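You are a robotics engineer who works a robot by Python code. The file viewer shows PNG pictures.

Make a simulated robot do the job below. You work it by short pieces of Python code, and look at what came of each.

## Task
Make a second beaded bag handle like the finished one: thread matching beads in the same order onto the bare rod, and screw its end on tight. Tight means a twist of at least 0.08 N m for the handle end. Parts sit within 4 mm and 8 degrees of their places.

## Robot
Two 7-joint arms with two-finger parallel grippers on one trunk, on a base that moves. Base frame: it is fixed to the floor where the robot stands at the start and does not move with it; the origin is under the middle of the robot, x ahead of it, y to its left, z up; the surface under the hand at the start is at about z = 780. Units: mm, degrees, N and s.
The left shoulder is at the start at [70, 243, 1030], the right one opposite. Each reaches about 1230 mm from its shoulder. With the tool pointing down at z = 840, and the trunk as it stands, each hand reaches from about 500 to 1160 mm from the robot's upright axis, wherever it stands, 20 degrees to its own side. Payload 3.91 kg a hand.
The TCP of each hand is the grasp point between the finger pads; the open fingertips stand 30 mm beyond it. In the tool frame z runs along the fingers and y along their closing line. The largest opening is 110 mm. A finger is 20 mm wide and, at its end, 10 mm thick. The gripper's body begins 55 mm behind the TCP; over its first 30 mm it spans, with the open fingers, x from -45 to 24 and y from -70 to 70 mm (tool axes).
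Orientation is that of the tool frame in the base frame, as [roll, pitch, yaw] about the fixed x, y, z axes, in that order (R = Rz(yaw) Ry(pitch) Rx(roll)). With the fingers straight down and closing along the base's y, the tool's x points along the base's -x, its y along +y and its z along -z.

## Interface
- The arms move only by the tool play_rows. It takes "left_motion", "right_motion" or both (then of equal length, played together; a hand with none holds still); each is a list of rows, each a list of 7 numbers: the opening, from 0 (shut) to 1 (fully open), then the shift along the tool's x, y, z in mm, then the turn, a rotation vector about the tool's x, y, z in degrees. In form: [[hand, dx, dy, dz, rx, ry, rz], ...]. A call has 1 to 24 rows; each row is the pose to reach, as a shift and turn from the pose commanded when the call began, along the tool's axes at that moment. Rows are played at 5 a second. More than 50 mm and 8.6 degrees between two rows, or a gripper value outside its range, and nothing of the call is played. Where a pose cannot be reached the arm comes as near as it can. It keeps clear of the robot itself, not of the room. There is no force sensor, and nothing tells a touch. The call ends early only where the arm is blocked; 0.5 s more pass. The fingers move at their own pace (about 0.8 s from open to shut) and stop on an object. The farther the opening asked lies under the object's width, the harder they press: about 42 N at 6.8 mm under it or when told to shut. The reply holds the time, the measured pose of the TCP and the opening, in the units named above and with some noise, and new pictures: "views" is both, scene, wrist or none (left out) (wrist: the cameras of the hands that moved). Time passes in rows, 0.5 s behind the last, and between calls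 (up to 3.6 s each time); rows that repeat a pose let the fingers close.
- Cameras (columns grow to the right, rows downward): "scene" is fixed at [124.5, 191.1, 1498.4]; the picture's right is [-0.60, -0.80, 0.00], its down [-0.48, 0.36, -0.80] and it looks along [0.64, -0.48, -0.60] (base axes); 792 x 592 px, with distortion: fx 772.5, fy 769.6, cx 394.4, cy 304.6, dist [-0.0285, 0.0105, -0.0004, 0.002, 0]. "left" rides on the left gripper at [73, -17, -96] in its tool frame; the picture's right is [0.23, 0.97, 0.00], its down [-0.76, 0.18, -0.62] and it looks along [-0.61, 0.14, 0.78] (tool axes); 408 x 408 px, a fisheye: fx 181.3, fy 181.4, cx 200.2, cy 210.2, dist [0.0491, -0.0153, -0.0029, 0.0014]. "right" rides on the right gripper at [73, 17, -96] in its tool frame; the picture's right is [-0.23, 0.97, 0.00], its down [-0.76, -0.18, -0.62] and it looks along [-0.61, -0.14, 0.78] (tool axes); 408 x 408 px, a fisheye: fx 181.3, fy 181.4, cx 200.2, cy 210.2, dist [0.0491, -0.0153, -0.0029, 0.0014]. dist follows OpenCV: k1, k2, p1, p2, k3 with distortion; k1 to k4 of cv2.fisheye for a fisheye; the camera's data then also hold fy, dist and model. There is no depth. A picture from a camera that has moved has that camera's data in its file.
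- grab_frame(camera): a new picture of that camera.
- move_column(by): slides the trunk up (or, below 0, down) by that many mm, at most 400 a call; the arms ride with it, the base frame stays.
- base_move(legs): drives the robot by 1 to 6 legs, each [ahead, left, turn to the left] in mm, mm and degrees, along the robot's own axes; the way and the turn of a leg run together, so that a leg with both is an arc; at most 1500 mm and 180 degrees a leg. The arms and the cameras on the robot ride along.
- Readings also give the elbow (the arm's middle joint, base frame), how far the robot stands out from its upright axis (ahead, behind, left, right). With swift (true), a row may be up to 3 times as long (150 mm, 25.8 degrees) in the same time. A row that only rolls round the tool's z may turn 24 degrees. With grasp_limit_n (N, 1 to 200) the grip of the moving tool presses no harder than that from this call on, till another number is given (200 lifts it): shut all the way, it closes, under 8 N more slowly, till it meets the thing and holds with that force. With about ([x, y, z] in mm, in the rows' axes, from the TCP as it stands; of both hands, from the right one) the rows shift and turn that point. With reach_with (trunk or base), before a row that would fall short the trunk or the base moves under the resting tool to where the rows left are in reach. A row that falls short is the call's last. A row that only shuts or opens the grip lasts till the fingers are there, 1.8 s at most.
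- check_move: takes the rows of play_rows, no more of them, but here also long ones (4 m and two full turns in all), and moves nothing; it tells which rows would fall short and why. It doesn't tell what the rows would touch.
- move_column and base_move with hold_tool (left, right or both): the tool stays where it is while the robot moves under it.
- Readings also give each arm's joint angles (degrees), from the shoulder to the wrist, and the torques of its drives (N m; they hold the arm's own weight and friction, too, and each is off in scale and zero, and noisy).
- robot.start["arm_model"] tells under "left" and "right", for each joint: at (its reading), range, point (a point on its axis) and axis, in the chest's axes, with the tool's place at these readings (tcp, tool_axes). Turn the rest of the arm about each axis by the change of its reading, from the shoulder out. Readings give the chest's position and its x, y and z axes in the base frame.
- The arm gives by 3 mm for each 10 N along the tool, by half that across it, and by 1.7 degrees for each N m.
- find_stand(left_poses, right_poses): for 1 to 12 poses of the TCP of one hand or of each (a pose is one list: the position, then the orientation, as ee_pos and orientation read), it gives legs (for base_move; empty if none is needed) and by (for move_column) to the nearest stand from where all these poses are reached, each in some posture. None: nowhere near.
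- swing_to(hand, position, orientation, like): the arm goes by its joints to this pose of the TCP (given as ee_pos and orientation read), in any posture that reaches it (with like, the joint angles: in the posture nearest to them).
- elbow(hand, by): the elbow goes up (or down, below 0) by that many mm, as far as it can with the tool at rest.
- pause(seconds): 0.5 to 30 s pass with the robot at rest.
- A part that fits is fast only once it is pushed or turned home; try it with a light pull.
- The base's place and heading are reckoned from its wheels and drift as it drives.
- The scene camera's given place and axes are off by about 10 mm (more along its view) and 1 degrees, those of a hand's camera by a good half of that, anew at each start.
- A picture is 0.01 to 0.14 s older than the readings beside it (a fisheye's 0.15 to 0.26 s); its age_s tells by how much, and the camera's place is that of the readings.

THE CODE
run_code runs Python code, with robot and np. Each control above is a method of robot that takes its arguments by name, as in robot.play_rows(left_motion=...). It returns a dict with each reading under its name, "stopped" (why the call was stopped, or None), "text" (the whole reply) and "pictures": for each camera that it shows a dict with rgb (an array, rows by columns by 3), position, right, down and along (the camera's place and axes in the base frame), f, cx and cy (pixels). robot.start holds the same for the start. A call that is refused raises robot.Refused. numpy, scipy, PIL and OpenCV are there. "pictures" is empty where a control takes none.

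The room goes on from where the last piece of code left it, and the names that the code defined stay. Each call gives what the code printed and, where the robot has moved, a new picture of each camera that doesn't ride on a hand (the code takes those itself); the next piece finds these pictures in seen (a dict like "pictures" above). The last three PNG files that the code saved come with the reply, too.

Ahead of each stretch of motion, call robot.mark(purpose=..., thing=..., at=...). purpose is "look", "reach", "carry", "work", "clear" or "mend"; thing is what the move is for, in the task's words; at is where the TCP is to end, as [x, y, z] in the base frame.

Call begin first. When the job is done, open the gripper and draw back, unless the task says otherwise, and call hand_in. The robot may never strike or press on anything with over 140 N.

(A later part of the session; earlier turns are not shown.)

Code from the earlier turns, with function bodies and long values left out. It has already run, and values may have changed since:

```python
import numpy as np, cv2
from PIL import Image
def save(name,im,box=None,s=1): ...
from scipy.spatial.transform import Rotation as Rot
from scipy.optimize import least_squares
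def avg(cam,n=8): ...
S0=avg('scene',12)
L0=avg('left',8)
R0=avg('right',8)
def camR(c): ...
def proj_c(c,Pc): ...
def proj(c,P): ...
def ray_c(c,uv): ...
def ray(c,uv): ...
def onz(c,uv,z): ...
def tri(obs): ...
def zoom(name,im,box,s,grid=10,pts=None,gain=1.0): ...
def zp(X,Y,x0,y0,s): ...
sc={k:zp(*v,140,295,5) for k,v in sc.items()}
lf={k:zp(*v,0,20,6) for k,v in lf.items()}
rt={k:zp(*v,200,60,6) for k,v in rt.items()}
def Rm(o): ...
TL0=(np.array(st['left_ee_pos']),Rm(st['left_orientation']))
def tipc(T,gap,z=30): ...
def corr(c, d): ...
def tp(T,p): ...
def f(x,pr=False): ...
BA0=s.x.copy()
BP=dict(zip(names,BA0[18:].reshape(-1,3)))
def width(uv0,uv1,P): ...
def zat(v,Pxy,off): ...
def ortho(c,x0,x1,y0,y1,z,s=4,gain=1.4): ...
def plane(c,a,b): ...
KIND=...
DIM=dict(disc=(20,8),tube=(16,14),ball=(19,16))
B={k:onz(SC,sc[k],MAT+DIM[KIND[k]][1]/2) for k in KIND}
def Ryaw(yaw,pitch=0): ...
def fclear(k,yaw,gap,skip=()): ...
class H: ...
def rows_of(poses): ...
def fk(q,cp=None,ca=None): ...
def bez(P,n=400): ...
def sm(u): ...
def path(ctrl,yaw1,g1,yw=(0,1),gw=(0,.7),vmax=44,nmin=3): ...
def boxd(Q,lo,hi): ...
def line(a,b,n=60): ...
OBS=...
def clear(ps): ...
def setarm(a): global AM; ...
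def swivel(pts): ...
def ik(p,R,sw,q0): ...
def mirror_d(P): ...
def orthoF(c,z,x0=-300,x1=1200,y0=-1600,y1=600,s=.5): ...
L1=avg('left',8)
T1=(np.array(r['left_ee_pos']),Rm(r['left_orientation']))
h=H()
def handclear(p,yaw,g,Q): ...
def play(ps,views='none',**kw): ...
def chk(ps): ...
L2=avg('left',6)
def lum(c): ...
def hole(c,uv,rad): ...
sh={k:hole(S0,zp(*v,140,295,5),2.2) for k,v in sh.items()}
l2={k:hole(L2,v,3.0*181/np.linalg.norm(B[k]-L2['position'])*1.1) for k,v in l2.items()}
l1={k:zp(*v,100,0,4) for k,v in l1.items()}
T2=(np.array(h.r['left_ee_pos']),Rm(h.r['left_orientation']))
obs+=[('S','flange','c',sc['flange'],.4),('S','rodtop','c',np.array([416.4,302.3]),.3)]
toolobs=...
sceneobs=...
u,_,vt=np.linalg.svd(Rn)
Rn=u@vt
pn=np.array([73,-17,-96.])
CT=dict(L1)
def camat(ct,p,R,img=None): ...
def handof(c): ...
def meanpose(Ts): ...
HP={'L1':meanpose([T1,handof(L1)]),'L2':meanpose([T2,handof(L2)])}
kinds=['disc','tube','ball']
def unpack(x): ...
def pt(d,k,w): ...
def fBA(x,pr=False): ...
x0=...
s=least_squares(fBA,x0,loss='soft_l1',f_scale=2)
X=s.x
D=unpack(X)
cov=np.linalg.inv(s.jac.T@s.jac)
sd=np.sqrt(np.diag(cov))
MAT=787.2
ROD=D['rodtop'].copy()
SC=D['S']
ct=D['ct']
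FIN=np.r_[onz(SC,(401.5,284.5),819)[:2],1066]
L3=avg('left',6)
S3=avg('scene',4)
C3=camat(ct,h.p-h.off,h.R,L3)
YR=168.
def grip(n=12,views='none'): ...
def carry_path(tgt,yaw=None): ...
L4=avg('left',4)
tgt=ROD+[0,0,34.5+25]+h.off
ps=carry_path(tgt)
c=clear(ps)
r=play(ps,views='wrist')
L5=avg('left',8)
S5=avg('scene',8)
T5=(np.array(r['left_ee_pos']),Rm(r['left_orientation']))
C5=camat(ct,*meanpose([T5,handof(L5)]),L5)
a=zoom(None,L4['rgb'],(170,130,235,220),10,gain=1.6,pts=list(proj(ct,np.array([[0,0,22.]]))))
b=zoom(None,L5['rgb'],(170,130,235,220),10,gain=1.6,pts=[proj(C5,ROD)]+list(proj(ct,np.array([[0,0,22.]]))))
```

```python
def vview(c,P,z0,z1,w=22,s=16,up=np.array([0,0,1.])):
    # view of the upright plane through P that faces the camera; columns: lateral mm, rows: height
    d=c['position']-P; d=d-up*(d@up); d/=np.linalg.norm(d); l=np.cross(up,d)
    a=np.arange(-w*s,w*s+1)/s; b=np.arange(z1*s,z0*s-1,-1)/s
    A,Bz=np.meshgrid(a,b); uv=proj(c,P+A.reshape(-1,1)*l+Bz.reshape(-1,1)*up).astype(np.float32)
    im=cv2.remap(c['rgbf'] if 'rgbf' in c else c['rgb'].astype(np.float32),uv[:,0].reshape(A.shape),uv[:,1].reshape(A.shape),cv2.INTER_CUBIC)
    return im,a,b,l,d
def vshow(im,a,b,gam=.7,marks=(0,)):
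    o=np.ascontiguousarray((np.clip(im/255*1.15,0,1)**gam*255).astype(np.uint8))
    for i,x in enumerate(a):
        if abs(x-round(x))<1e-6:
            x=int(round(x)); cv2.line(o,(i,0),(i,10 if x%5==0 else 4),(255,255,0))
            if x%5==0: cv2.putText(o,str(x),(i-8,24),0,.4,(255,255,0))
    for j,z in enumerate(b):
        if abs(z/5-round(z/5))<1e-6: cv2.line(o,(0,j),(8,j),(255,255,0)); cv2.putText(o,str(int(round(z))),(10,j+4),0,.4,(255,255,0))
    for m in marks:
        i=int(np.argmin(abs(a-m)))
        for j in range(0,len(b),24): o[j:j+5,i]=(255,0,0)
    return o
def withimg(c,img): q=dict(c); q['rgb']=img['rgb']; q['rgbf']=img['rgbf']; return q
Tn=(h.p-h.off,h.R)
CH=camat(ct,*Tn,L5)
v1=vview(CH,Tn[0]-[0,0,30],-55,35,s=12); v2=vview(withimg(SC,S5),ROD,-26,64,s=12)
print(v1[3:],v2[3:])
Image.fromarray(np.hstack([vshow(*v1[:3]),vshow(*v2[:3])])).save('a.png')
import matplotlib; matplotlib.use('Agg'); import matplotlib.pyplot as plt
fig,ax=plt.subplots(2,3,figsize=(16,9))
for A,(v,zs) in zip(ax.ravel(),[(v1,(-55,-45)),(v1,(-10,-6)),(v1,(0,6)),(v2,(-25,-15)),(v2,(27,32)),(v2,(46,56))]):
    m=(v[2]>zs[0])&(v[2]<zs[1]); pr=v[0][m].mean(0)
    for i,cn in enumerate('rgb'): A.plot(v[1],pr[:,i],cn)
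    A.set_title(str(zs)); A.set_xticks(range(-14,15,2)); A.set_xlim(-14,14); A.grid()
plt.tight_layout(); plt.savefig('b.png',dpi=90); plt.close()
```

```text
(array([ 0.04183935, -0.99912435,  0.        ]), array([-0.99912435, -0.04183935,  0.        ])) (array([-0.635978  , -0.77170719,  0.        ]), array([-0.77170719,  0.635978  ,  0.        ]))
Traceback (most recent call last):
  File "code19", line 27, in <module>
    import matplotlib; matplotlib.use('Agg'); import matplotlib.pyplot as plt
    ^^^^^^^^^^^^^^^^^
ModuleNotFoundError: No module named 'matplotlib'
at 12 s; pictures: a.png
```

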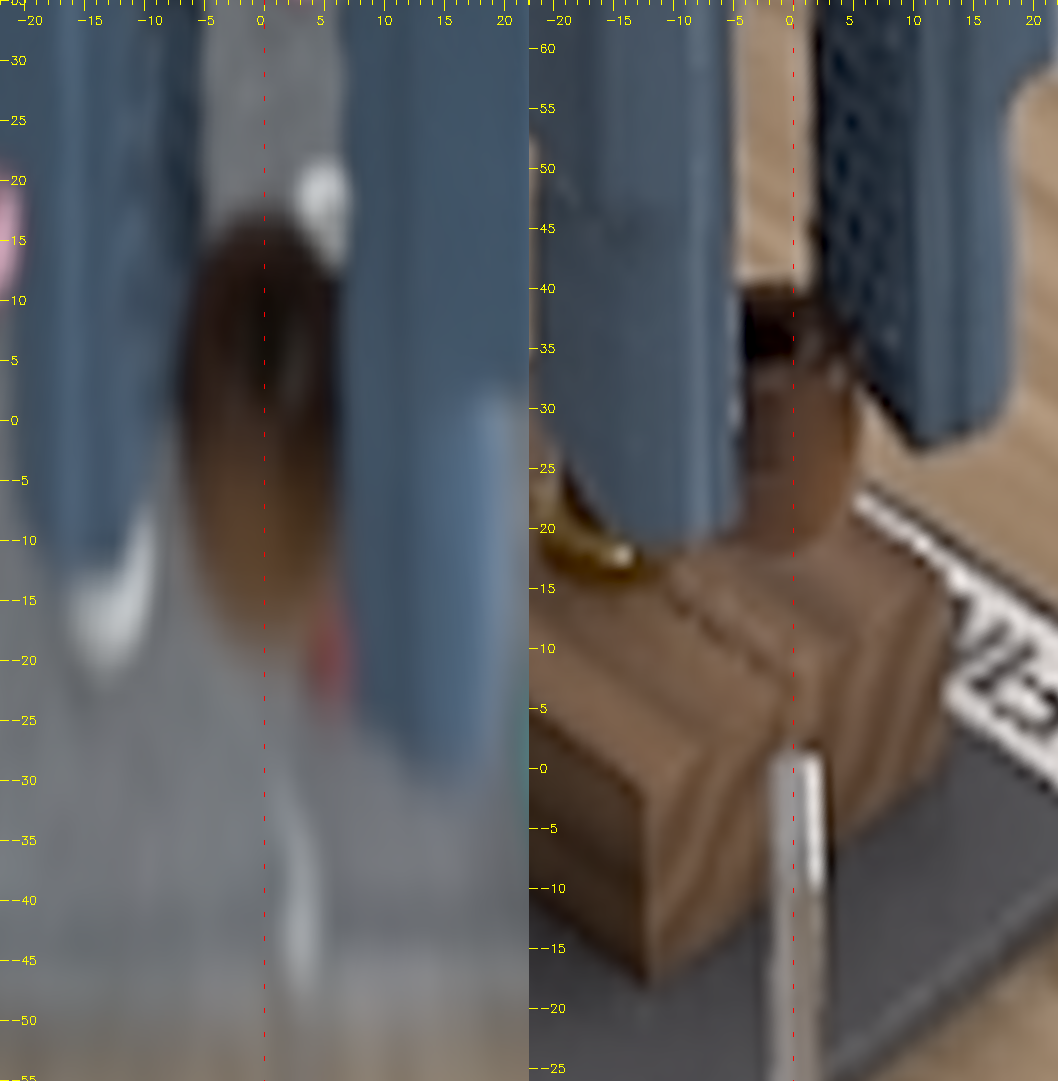

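```python
def plot(items,name,W=520,Hh=300,xl=(-14,14)):
    tiles=[]
    for title,a,pr in items:
        o=np.full((Hh,W,3),255,np.uint8); lo,hi=pr[(a>xl[0])&(a<xl[1])].min()-3,pr[(a>xl[0])&(a<xl[1])].max()+3
        fx=lambda x:(x-xl[0])/(xl[1]-xl[0])*W
        for x in range(xl[0],xl[1]+1):
            cv2.line(o,(int(fx(x)),0),(int(fx(x)),Hh),(170,170,170) if x%5==0 else (230,230,230))
            if x%2==0: cv2.putText(o,str(x),(int(fx(x))-8,Hh-4),0,.38,(0,0,0))
        for i,col in enumerate([(220,0,0),(0,160,0),(0,0,220)]):
            cv2.polylines(o,[np.c_[fx(a),Hh-20-(pr[:,i]-lo)/(hi-lo)*(Hh-40)].astype(np.int32)],False,col,1,cv2.LINE_AA)
        cv2.putText(o,title+' %d..%d'%(lo,hi),(4,14),0,.45,(0,0,0)); o[:,-2:]=0; o[-1:]=0; tiles.append(o)
    while len(tiles)%3: tiles.append(np.full((Hh,W,3),255,np.uint8))
    Image.fromarray(np.vstack([np.hstack(tiles[i:i+3]) for i in range(0,len(tiles),3)])).save(name)
def prof(v,z0,z1): m=(v[2]>z0)&(v[2]<z1); return v[0][m].mean(0)
v1=vview(CH,Tn[0]-[0,0,30],-260,35,s=6)
plot([('hand %d %d'%z,v1[1],prof(v1,*z)) for z in [(-150,-125),(-120,-100),(-85,-70),(-70,-58),(-47,-38),(-32,-26),(-16,-12),(5,10),(24,34)]]+[('scene %d %d'%z,v2[1],prof(v2,*z)) for z in [(-25,-15),(27,32),(46,56)]],'b.png')
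```

```text
at 12 s; pictures: b.png
```

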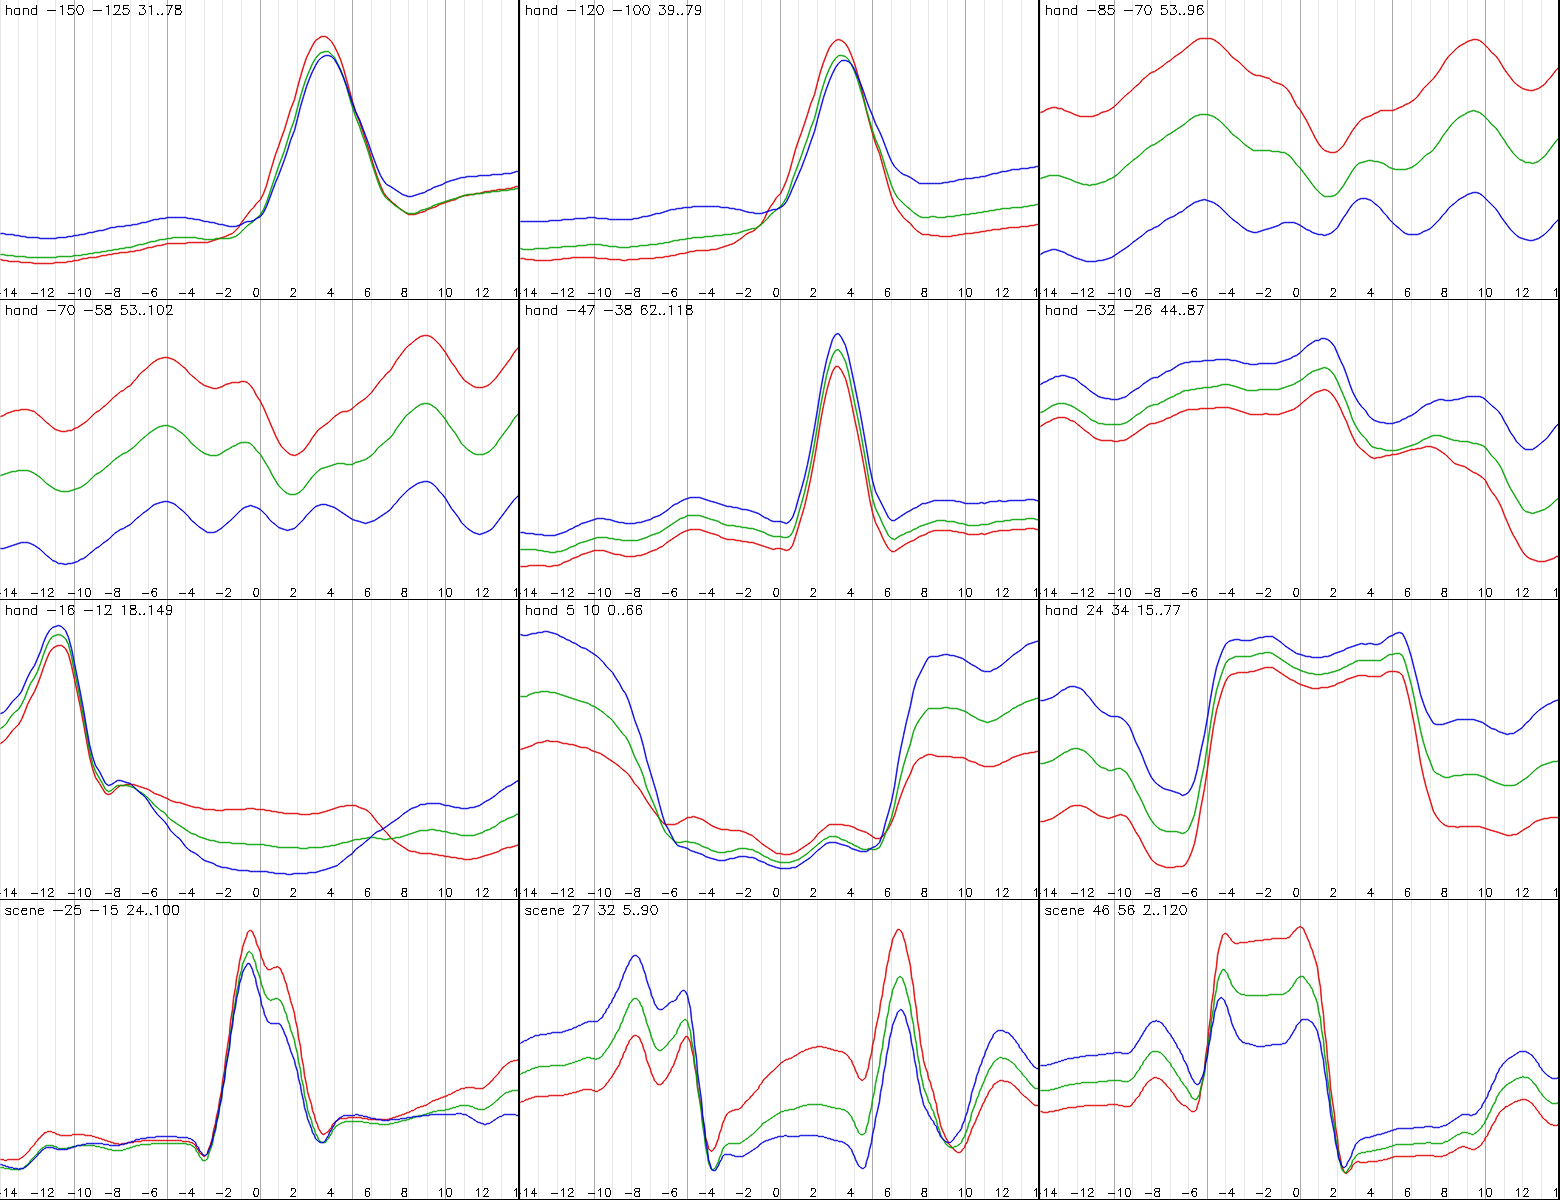

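```python
def look(n=6):
    global Lc,Sc,v1,v2,Tc
    Lc=avg('left',n); Sc=avg('scene',n); Tc=meanpose([(np.array(h.r['left_ee_pos']),Rm(h.r['left_orientation'])),handof(Lc)])
    h.views.append((h.p.copy(),h.yaw,h.g,Tc,Lc,Sc))
    v1=vview(camat(ct,np.zeros(3),h.R,Lc),np.array([0,0,-30.]),-140,35,s=12); v2=vview(withimg(SC,Sc),ROD,-26,64,s=12)
def show(name='a.png'):
    m=v1[2]>=-55; Image.fromarray(np.hstack([vshow(v1[0][m],v1[1],v1[2][m]),vshow(*v2[:3])])).save(name)
h.views=[]
tgt=h.p+[-.95,-2.8,-17]
r=play(path([tgt+[0,0,8],tgt],h.yaw,0.,nmin=3))
look(8); show()
plot([('hand %d %d'%z,v1[1],prof(v1,*z)) for z in [(-135,-110),(-105,-85),(-32,-24),(-16,-12),(5,10),(24,34)]]+[('scene %d %d'%z,v2[1],prof(v2,*z)) for z in [(-25,-15),(11,15),(30,40)]],'b.png')
print(Tc[0]-h.p)
```

```text
t 13.0 cmd [ 578.  -212.6 1080.8] 168.0 err [-1.3 -0.4  2.7] [ 0.   0.1 -0.1] gap 15.1 elbow [426.8, 259.1, 1196.6] None
[-1.01737421 -1.44562294  2.66385043]
at 13 s; pictures: scene, a.png, b.png
```

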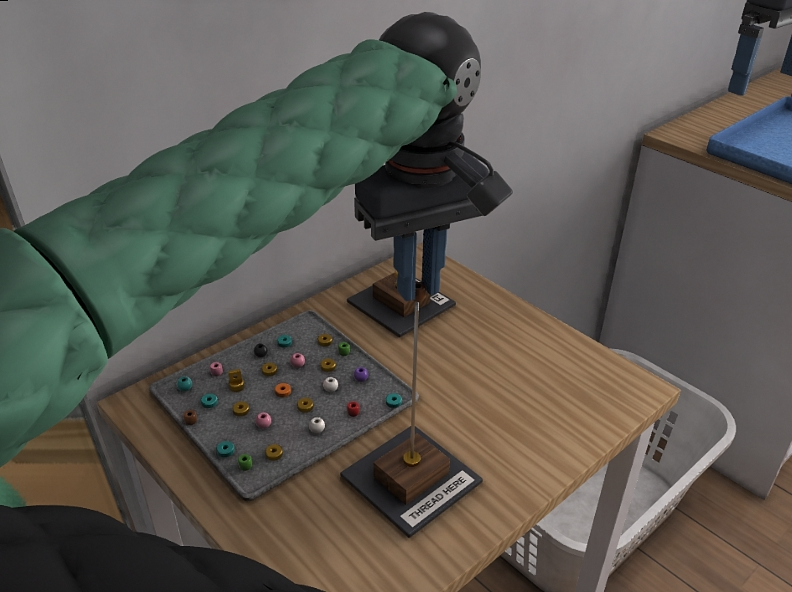

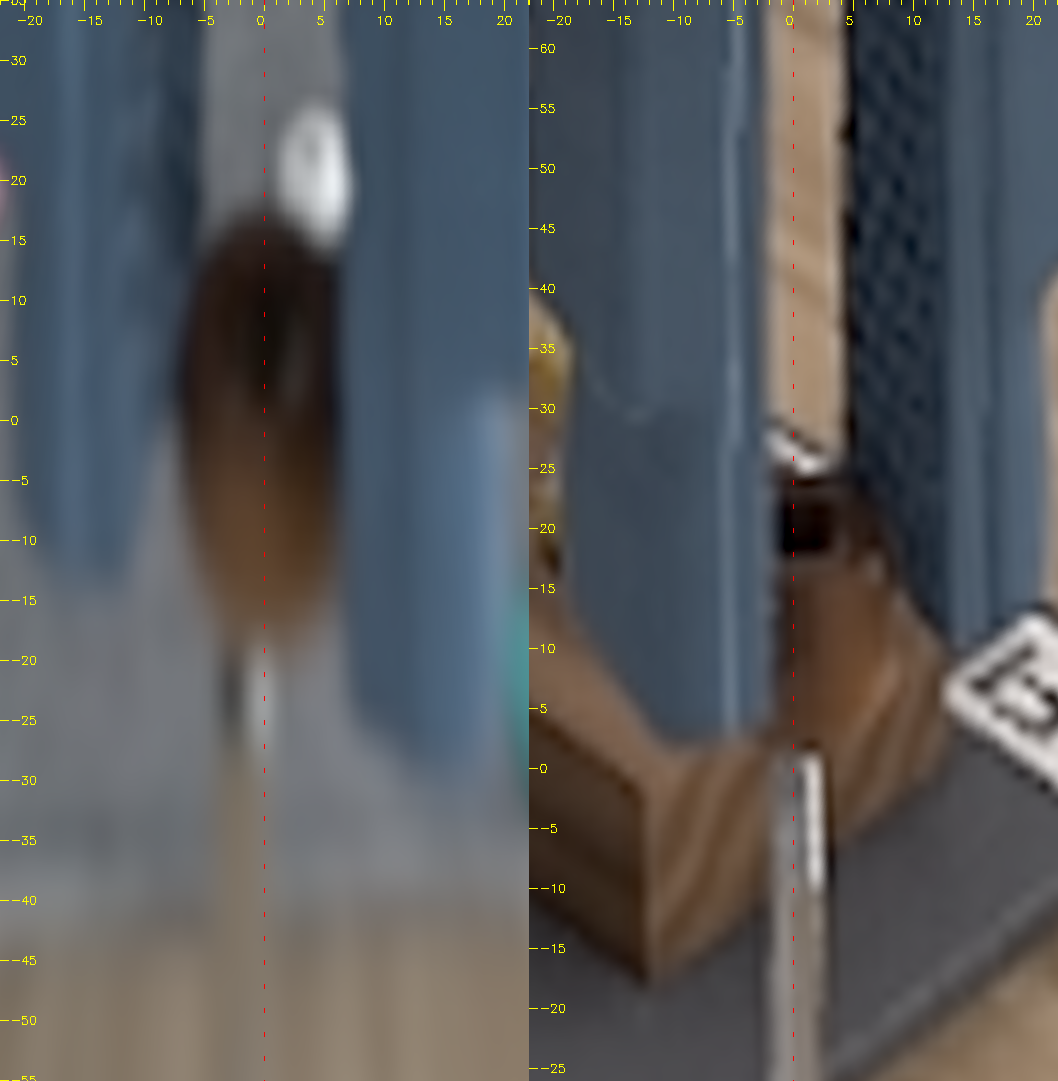

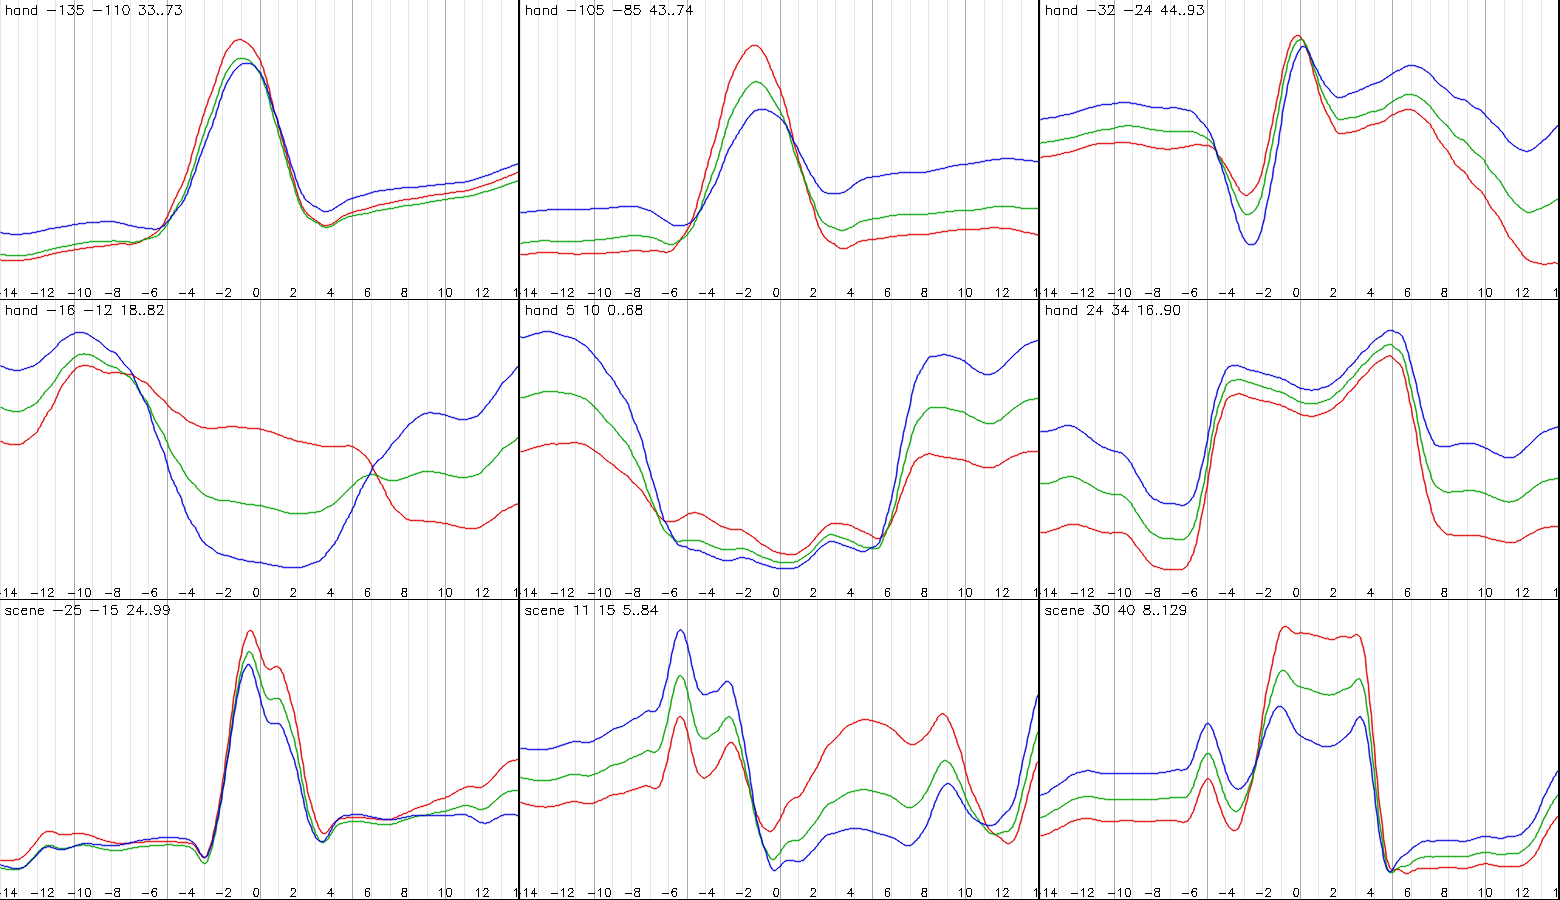

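```python
print([robot.grab_frame(camera='left')['pictures']['left']['age_s'] for i in range(5)],[robot.grab_frame(camera='scene')['pictures']['scene']['age_s'] for i in range(3)])
p0=h.p+[-1.3,1.5,0]
ps=[(p0-[0,0,z],h.yaw,0.) for z in (1,3,7,12,17,21,22.5,22.5)]
r=play(ps)
look(8); show()
plot([('hand %d %d'%z,v1[1],prof(v1,*z)) for z in [(-110,-90),(-85,-70),(-32,-24),(-16,-12),(5,10),(10,14)]]+[('scene %d %d'%z,v2[1],prof(v2,*z)) for z in [(-25,-18),(-2,1),(10,20)]],'b.png')
print(Tc[0]-h.p, r['left_joint torques'])
```

```text
[0.2, 0.2, 0.2, 0.2, 0.2] [0.08, 0.08, 0.08]
t 14.8 cmd [ 576.7 -211.1 1058.3] 168.0 err [-1.7 -0.9  3.3] [ 0.   0.1 -0.1] gap 15.1 elbow [427.7, 264.8, 1185.8] None
[-1.53349918 -1.87351147  2.95076029] [32.65, -7.91, 21.72, -8.07, 0.23, 0.11, 0.19]
at 15 s; pictures: scene, a.png, b.png
```

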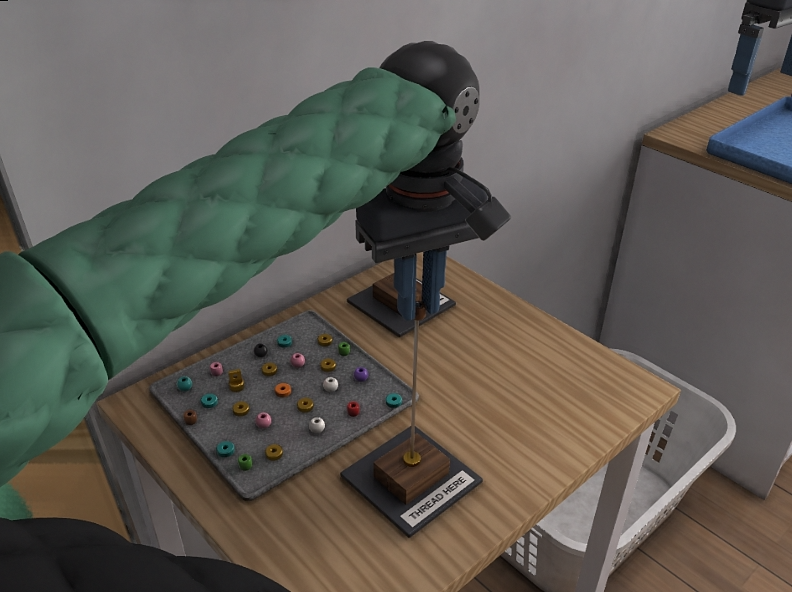

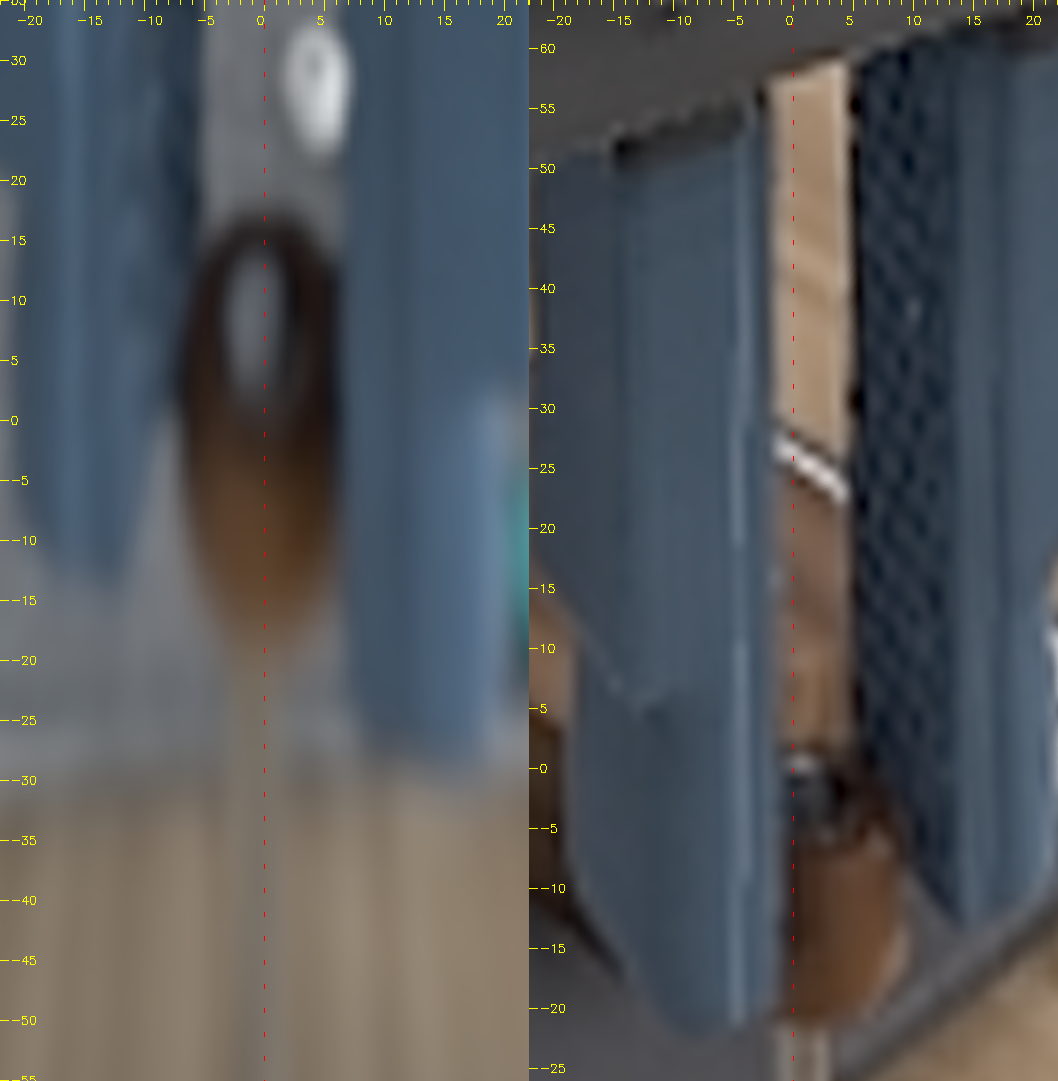

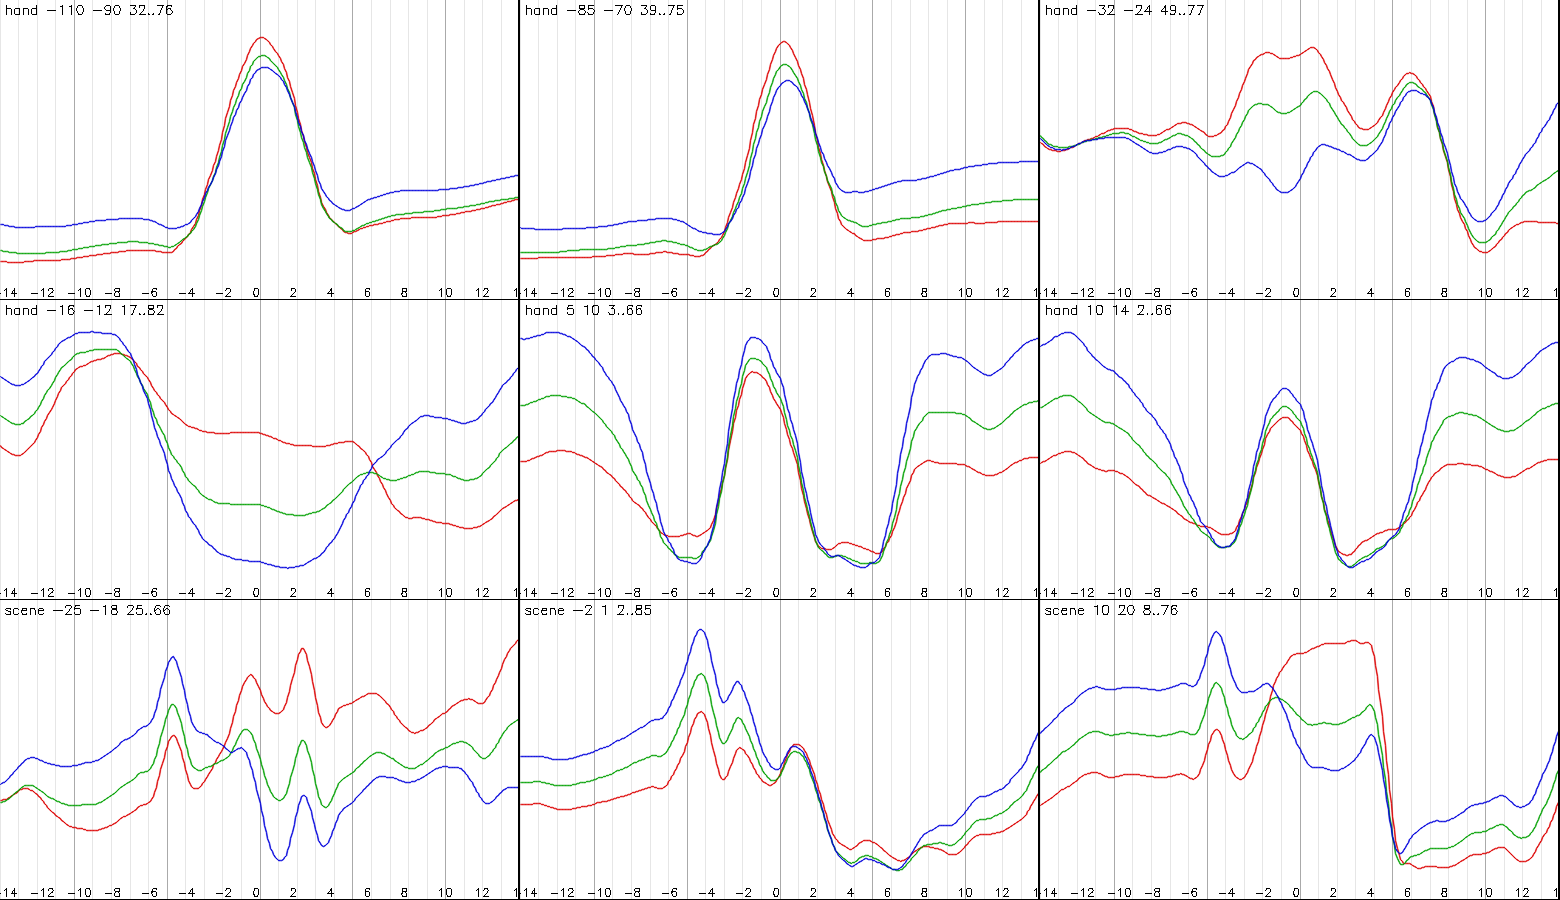

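```python
RODC=np.array([576.9,-210.0]); ZTIP0=1058.3+9.7   # commanded xy over the rod; commanded z with the fingertips level with the rod top
SH=np.array([70.,-112,1030])
def forearm(p):
    W=p+[0,0,190]; d=np.linalg.norm(W-SH); u=(W-SH)/d; a=(542**2-501**2+d*d)/(2*d); rr=np.sqrt(max(542**2-a*a,0))
    l=np.cross([0,0,1],u); l/=np.linalg.norm(l); E=SH+a*u+rr*(l*.994+np.cross(u,l)*.11); t=np.linspace(0,1,25)
    return W+t[:,None]*(E-W),42+20*t
def clear(ps,skipnear=True):
    o={}
    for k,(Q,r_) in OBS.items():
        m=1e9
        for p,y,g in ps:
            if not(k=='rod' and np.linalg.norm(p[:2]-RODC)<9): m=min(m,handclear(p,y,g,Q)-r_)
            F,fr=forearm(p); m=min(m,(np.linalg.norm(F[:,None]-Q[None],axis=2).min(1)-fr).min()-r_)
        o[k]=round(m)
    return o
def dense(ps):
    o=[];a=(h.p,h.yaw,h.g)
    for b in ps:
        o+=[tuple(a[i]+(b[i]-a[i])*t for i in range(3)) for t in (.5,1)]; a=b
    return o
def plen(ps): return np.linalg.norm(np.diff([h.p]+[p for p,_,_ in ps],axis=0),axis=1).sum()
def hold(ps,n=1): return ps+[ps[-1]]*n
def plan_out(tgt,yaw,g):
    d=tgt-h.p; d[2]=0; best=None
    for up in (70,90):
      for k2,zz in ((.45,30),(.7,30),(.9,30),(1.1,40)):
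        for hz in (90,150,210):
            for ex in (0,30,60):
                c2=h.p+d*k2+[ex,0,zz]
                ps=path([h.p+[0,0,up],c2,tgt+[ex*.3,0,hz],tgt],yaw,g,yw=(.15,.9),gw=(.15,.6)); D_=dense(ps)
                far=[q for q in D_ if q[0][2]<h.p[2]+10 or np.linalg.norm(q[0][:2]-RODC)>45]
                c=clear(far); near=[q[0][2]-ZTIP0 for q in D_ if 6<np.linalg.norm(q[0][:2]-RODC)<=45]
                sc_=plen(ps)+30*max(0,22-c['rod'])+30*max(0,25-c['fin'])+40*max(0,8-min(near+[99]))
                if best is None or sc_<best[0]: best=(sc_,ps,c,min(near+[99]))
    print('out',len(best[1]),best[2],'over rod',round(best[3])); return best[1],best[2]
def plan_in(tgt,yaw):
    d=h.p-tgt; d[2]=0; best=None
    for up in (70,90):
      for k2,zz in ((.45,30),(.7,30),(.9,30),(1.1,40)):
        for hz in (130,190,250):
            for ex in (0,30,60):
                ps=path([h.p+[0,0,hz],tgt+d*k2+[ex,0,zz],tgt+[0,0,up*.7],tgt],yaw,0.,yw=(.15,.85)); D_=dense(ps)
                far=[q for q in D_ if np.linalg.norm(q[0][:2]-RODC)>45]
                c=clear(far); near=[q[0][2]-tgt[2] for q in D_ if 6<np.linalg.norm(q[0][:2]-RODC)<=45]
                sc_=plen(ps)+30*max(0,22-c['rod'])+30*max(0,25-c['fin'])+40*max(0,6-min(near+[99]))
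                if best is None or sc_<best[0]: best=(sc_,ps,c,min(near+[99]))
    print('in',len(best[1]),best[2],'over rod',round(best[3])); return best[1],best[2]
NAME=dict(brown='brown tube bead',gold='gold disc bead',white='white ball bead',teal='teal disc bead',pink='pink ball bead',green='green tube bead',black='black ball bead',end='handle end')
def nm(k): return NAME[k.rstrip('0123456789')]
TIP=dict(disc=.7,tube=4.5,ball=2.5)
def release_and_go(k,yaw,extra=8,hov=32):
    w=DIM[KIND[k]][0]; g=(w+extra)/110
    robot.mark(purpose='clear',thing=nm(h.held),at=h.p.tolist())
    play([(h.p,h.yaw,(DIM[KIND[h.held]][0]+9)/110)]); h.done.append(h.held); h.held=None
    tgt=np.r_[B[k][:2],MAT+30+hov]+h.off
    ps,c=plan_out(tgt,yaw,g); assert min(c.values())>12; t=chk(ps); assert t.startswith('every'),t
    robot.mark(purpose='reach',thing=nm(k),at=[*B[k][:2],MAT+30+TIP[KIND[k]]])
    play(hold(ps))
def see_bead(k,name='a.png'):
    global Lc,Sc,Tc
    Lc=avg('left',6); Sc=avg('scene',4); Tc=meanpose([(np.array(h.r['left_ee_pos']),Rm(h.r['left_orientation'])),handof(Lc)])
    h.views.append((h.p.copy(),h.yaw,h.g,Tc,Lc,Sc))
    R=Rot.from_matrix([Tc[1],Tc[1],h.R]).mean().as_matrix() if 0 else Tc[1]
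    C=camat(ct,h.p-h.off,R,Lc); zh=D['zh'][KIND[k]]; P=np.r_[B[k][:2],zh]; u0=proj(C,P)
    u=hole(Lc,u0,3.2*181/np.linalg.norm(P-C['position'])); Q=onz(C,u,zh)
    print(k,'seen shift',(Q-P)[:2].round(1),'reading err',(Tc[0]-h.p+h.off).round(1))
    a=zoom(None,Lc['rgb'],(140,110,265,225),6,grid=20,gain=1.5,pts=[u0,u]); b=zoom(None,Sc['rgb'],(385,290,447,475),690/185,grid=0,gain=1.5)
    Image.fromarray(np.hstack([a,b[:a.shape[0]]])).save(name)
    return Q[:2]+h.off[:2]
h.held='brown2'; h.done=[]
print(fclear('gold6',180,28,['brown2']))
release_and_go('gold6',180)
xy=see_bead('gold6')
v2=vview(withimg(SC,Sc),ROD,-26,10,s=12); v0=vview(withimg(SC,S0),ROD,-26,10,s=12)
plot([('now',v2[1],prof(v2,-25,-15)),('start',v0[1],prof(v0,-25,-15))],'b.png')
```

```text
(4, 22)
t 15.3 cmd [ 576.7 -211.1 1058.3] 168.0 err [-1.4 -0.7  3.1] [ 0.   0.2 -0.1] gap 25.5 elbow [428.3, 263.6, 1184.3] None
out 11 {'rod': 24, 'fin': 238, 'mirror': 112} over rod 11
t 18.5 cmd [703.9 -98.9 846.1] 180.0 err [-0.8 -0.1  2.7] [ 0.   0.3 -0. ] gap 27.6 elbow [409.6, 309.5, 1076.0] None
gold6 seen shift [-1.8 -0.6] reading err [ 0.1  1.3 -0.7]
at 19 s; pictures: scene, a.png, b.png
```

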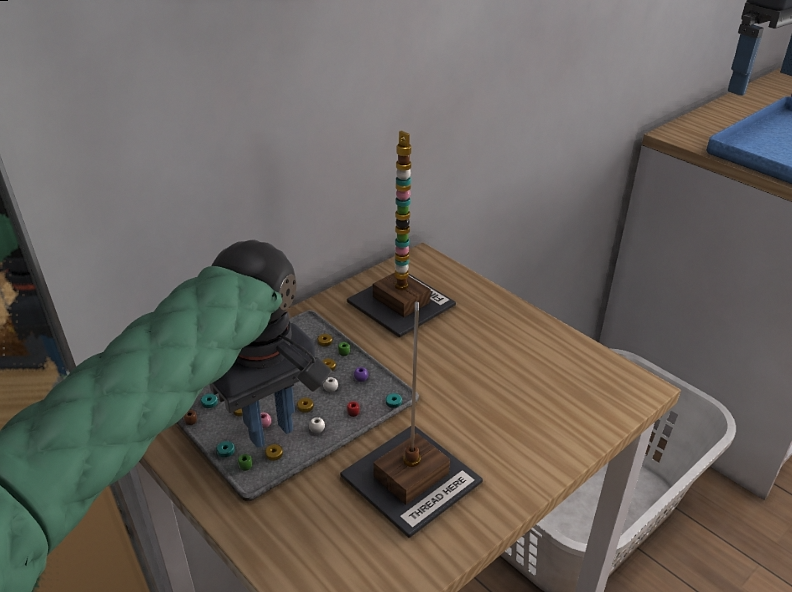

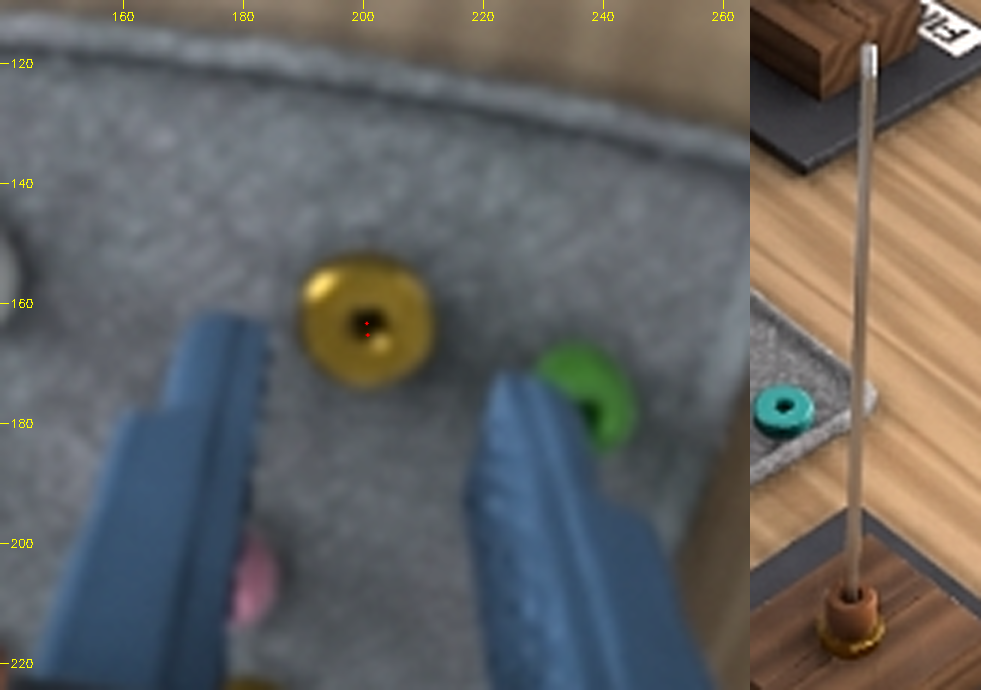

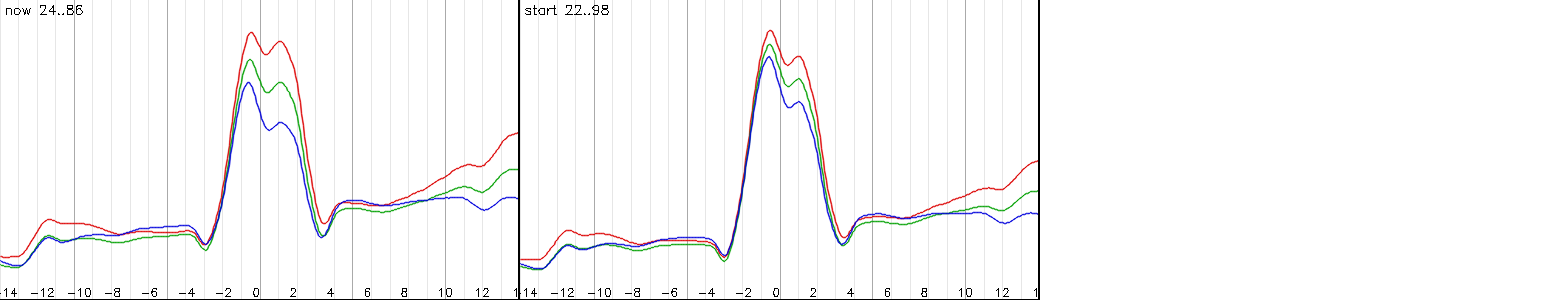

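```python
def cross(a,y,lev,i0,step):
    i=i0
    while 0<i<len(a)-1 and y[i]>lev: i+=step
    return a[i]+(a[i-step]-a[i])*(lev-y[i])/(y[i-step]-y[i]+1e-9)
def pick(k,xy,dz=0,force=12):
    global Lg
    tgt=np.r_[xy,MAT+30+TIP[KIND[k]]+h.off[2]+dz]
    ps=path([tgt+[0,0,(h.p[2]-tgt[2])*.7],tgt],h.yaw,h.g,vmax=16)
    r=play(hold(ps)+[(tgt,h.yaw,0.)],grasp_limit_n=force); h.held=k
    Lg=avg('left',4); w=DIM[KIND[k]][0]
    assert w-3.5<r['left_finger_gap']<w+1.5,'gap'
def carry(gap=7):
    k=h.held; tgt=np.r_[RODC,ZTIP0+gap+TIP[KIND[k]]]
    ps,c=plan_in(tgt,YR); assert min(c.values())>12; t=chk(ps); assert t.startswith('every'),t
    robot.mark(purpose='carry',thing=nm(k)+' onto the rod',at=[*RODC,ZTIP0-8])
    play(hold(ps))
def meas(zr=(-125,-90)):
    look(8); k=h.held
    pr=prof(v2,34,50); a=v2[1]; y=pr[:,0]; i0=int(np.argmin(abs(a-.5))); top=np.median(y[abs(a-.5)<1.5])
    eL=cross(a,y,(top+np.median(y[(a<-9)&(a>-13)]))/2,i0,-1); eR=cross(a,y,(top+y[(a>3)&(a<13)].min()+4)/2,i0,1); fc=(eL+eR)/2
    pr1=prof(v1,*zr); a1=v1[1]; y=pr1[:,0]+pr1[:,1]; m=abs(a1)<9; base=np.interp(a1,[-8,8],[y[abs(a1+8)<1].mean(),y[abs(a1-8)<1].mean()]); y=(y-base)*m; w=np.clip(y-.3*y.max(),0,None); rl=(w*a1).sum()/w.sum()
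    print('finger centre %.2f (edges %.2f %.2f)  rod in hand view %.2f'%(fc,eL,eR,rl),'reading',(Tc[0]-h.p).round(1))
    show()
    plot([('hand %d %d'%z,v1[1],prof(v1,*z)) for z in [zr,(-40,-31),(-27,-22),(-12,-8),(2,6)]]+[('scene 34 50',v2[1],pr)],'b.png',Hh=220)
    return fc,rl
def offs(fc,rl,xt=0.):
    # bead minus rod, base xy
    l1,l2=v1[3][:2],v2[3][:2]
    hand=np.linalg.solve(np.array([l1,l2]),[.1-(rl-.3),fc-.65]); return hand+xt*h.R[:2,0]
pick('gold6',xy); carry(); fc,rl=meas(); print(offs(fc,rl).round(2))
```

```text
t 20.3 cmd [702.1 -99.4 814.8] 180.0 err [-2.8 -0.6  2.8] [ 0.1  0.3 -0. ] gap 20.2 elbow [407.5, 307.5, 1065.1] None
in 12 {'rod': 22, 'fin': 247, 'mirror': 112} over rod 16
t 23.8 cmd [ 576.9 -210.  1075.7] 168.0 err [-0.8 -0.8  1. ] [ 0.   0.1 -0.1] gap 20.2 elbow [425.6, 263.4, 1195.0] None
finger centre -0.61 (edges -5.92 4.69)  rod in hand view 1.62 reading [-1.  -0.5  1.6]
[0.48 1.24]
at 24 s; pictures: scene, a.png, b.png
```

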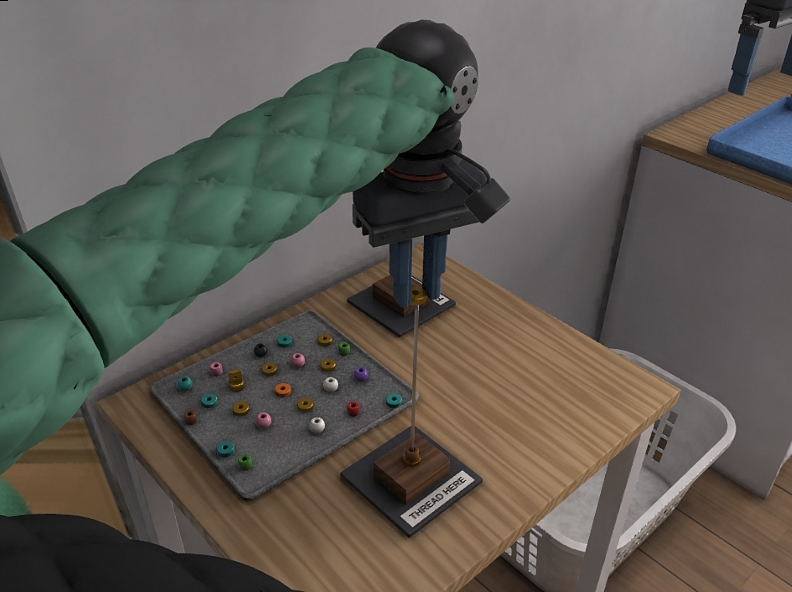

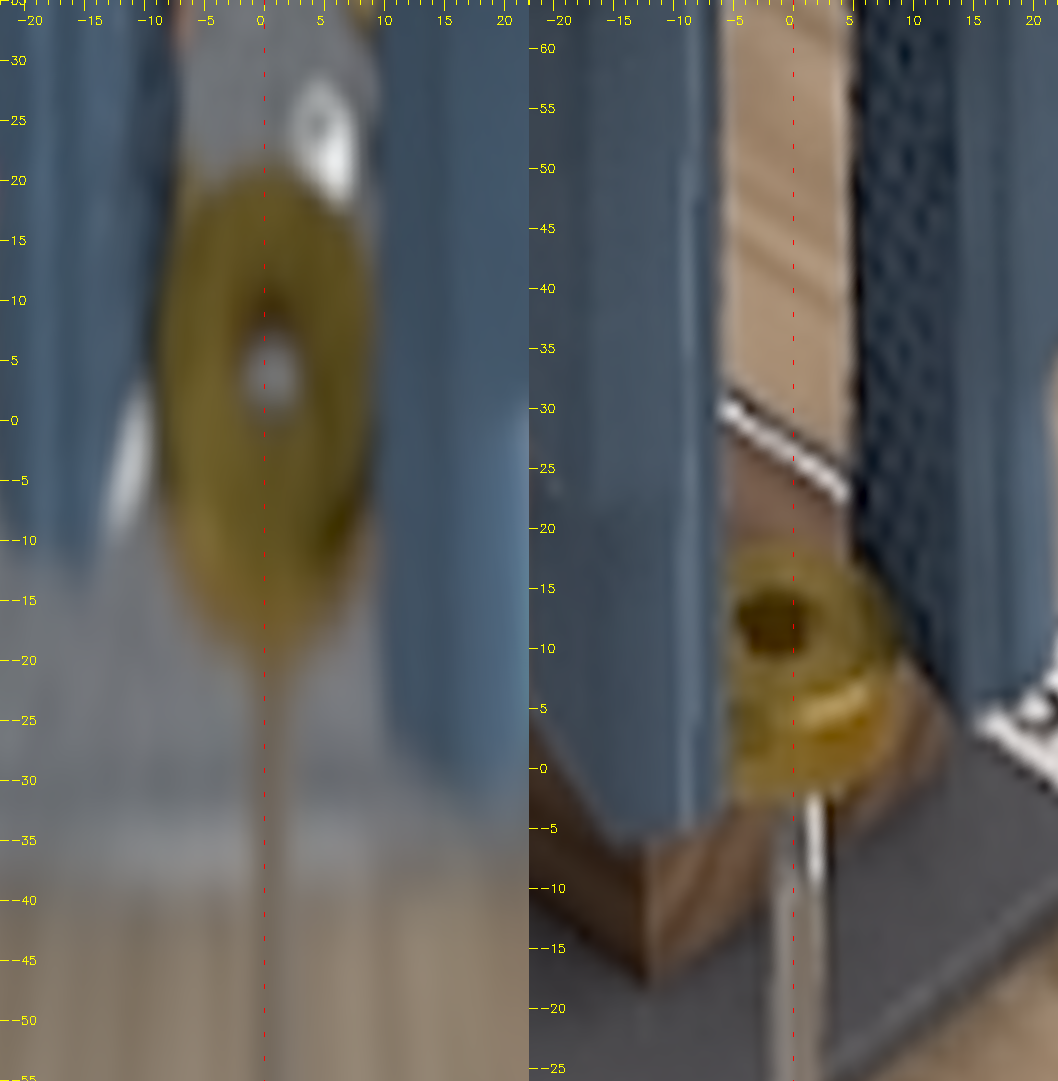

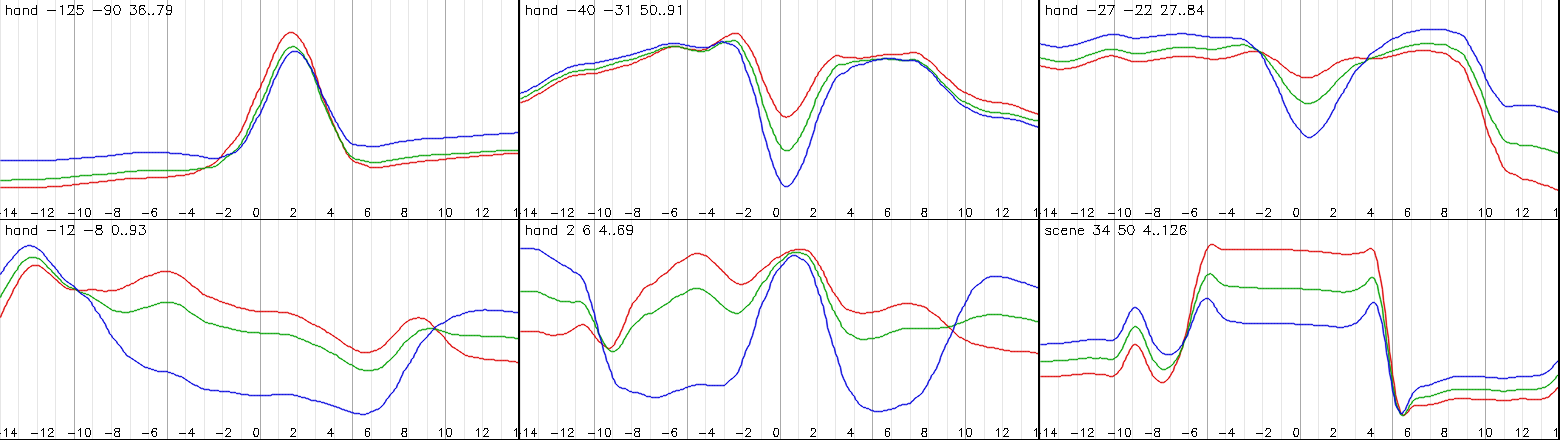

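```python
def insert(d,over=2.0):
    k=h.held; zend=ZTIP0+TIP[KIND[k]]-DIM[KIND[k]][1]-over; p0=h.p+[-d[0],-d[1],0]; L=h.p[2]-zend
    n=int(np.ceil(L/4.5))+2; u=np.r_[.04,.14,np.linspace(.14,1,n-1)[1:]]
    r=play(hold([(p0-[0,0,L*t],h.yaw,0.) for t in u]))
    look(6); m1=(v1[2]>=-30); m2=(v2[2]<=39)
    Image.fromarray(np.hstack([vshow(v1[0][m1],v1[1],v1[2][m1]),vshow(v2[0][m2],v2[1],v2[2][m2])])[:,:]).resize((705,520)).save('a.png')
    print('reading',(Tc[0]-h.p).round(1))
insert((.8,.8))
```

```text
t 25.3 cmd [ 576.1 -210.8 1058.7] 168.0 err [-2.6 -1.2  2.3] [ 0.1  0.1 -0.1] gap 20.2 elbow [428.6, 267.2, 1184.6] None
reading [-1.6 -0.8  2.1]
at 25 s; pictures: scene, a.png
```

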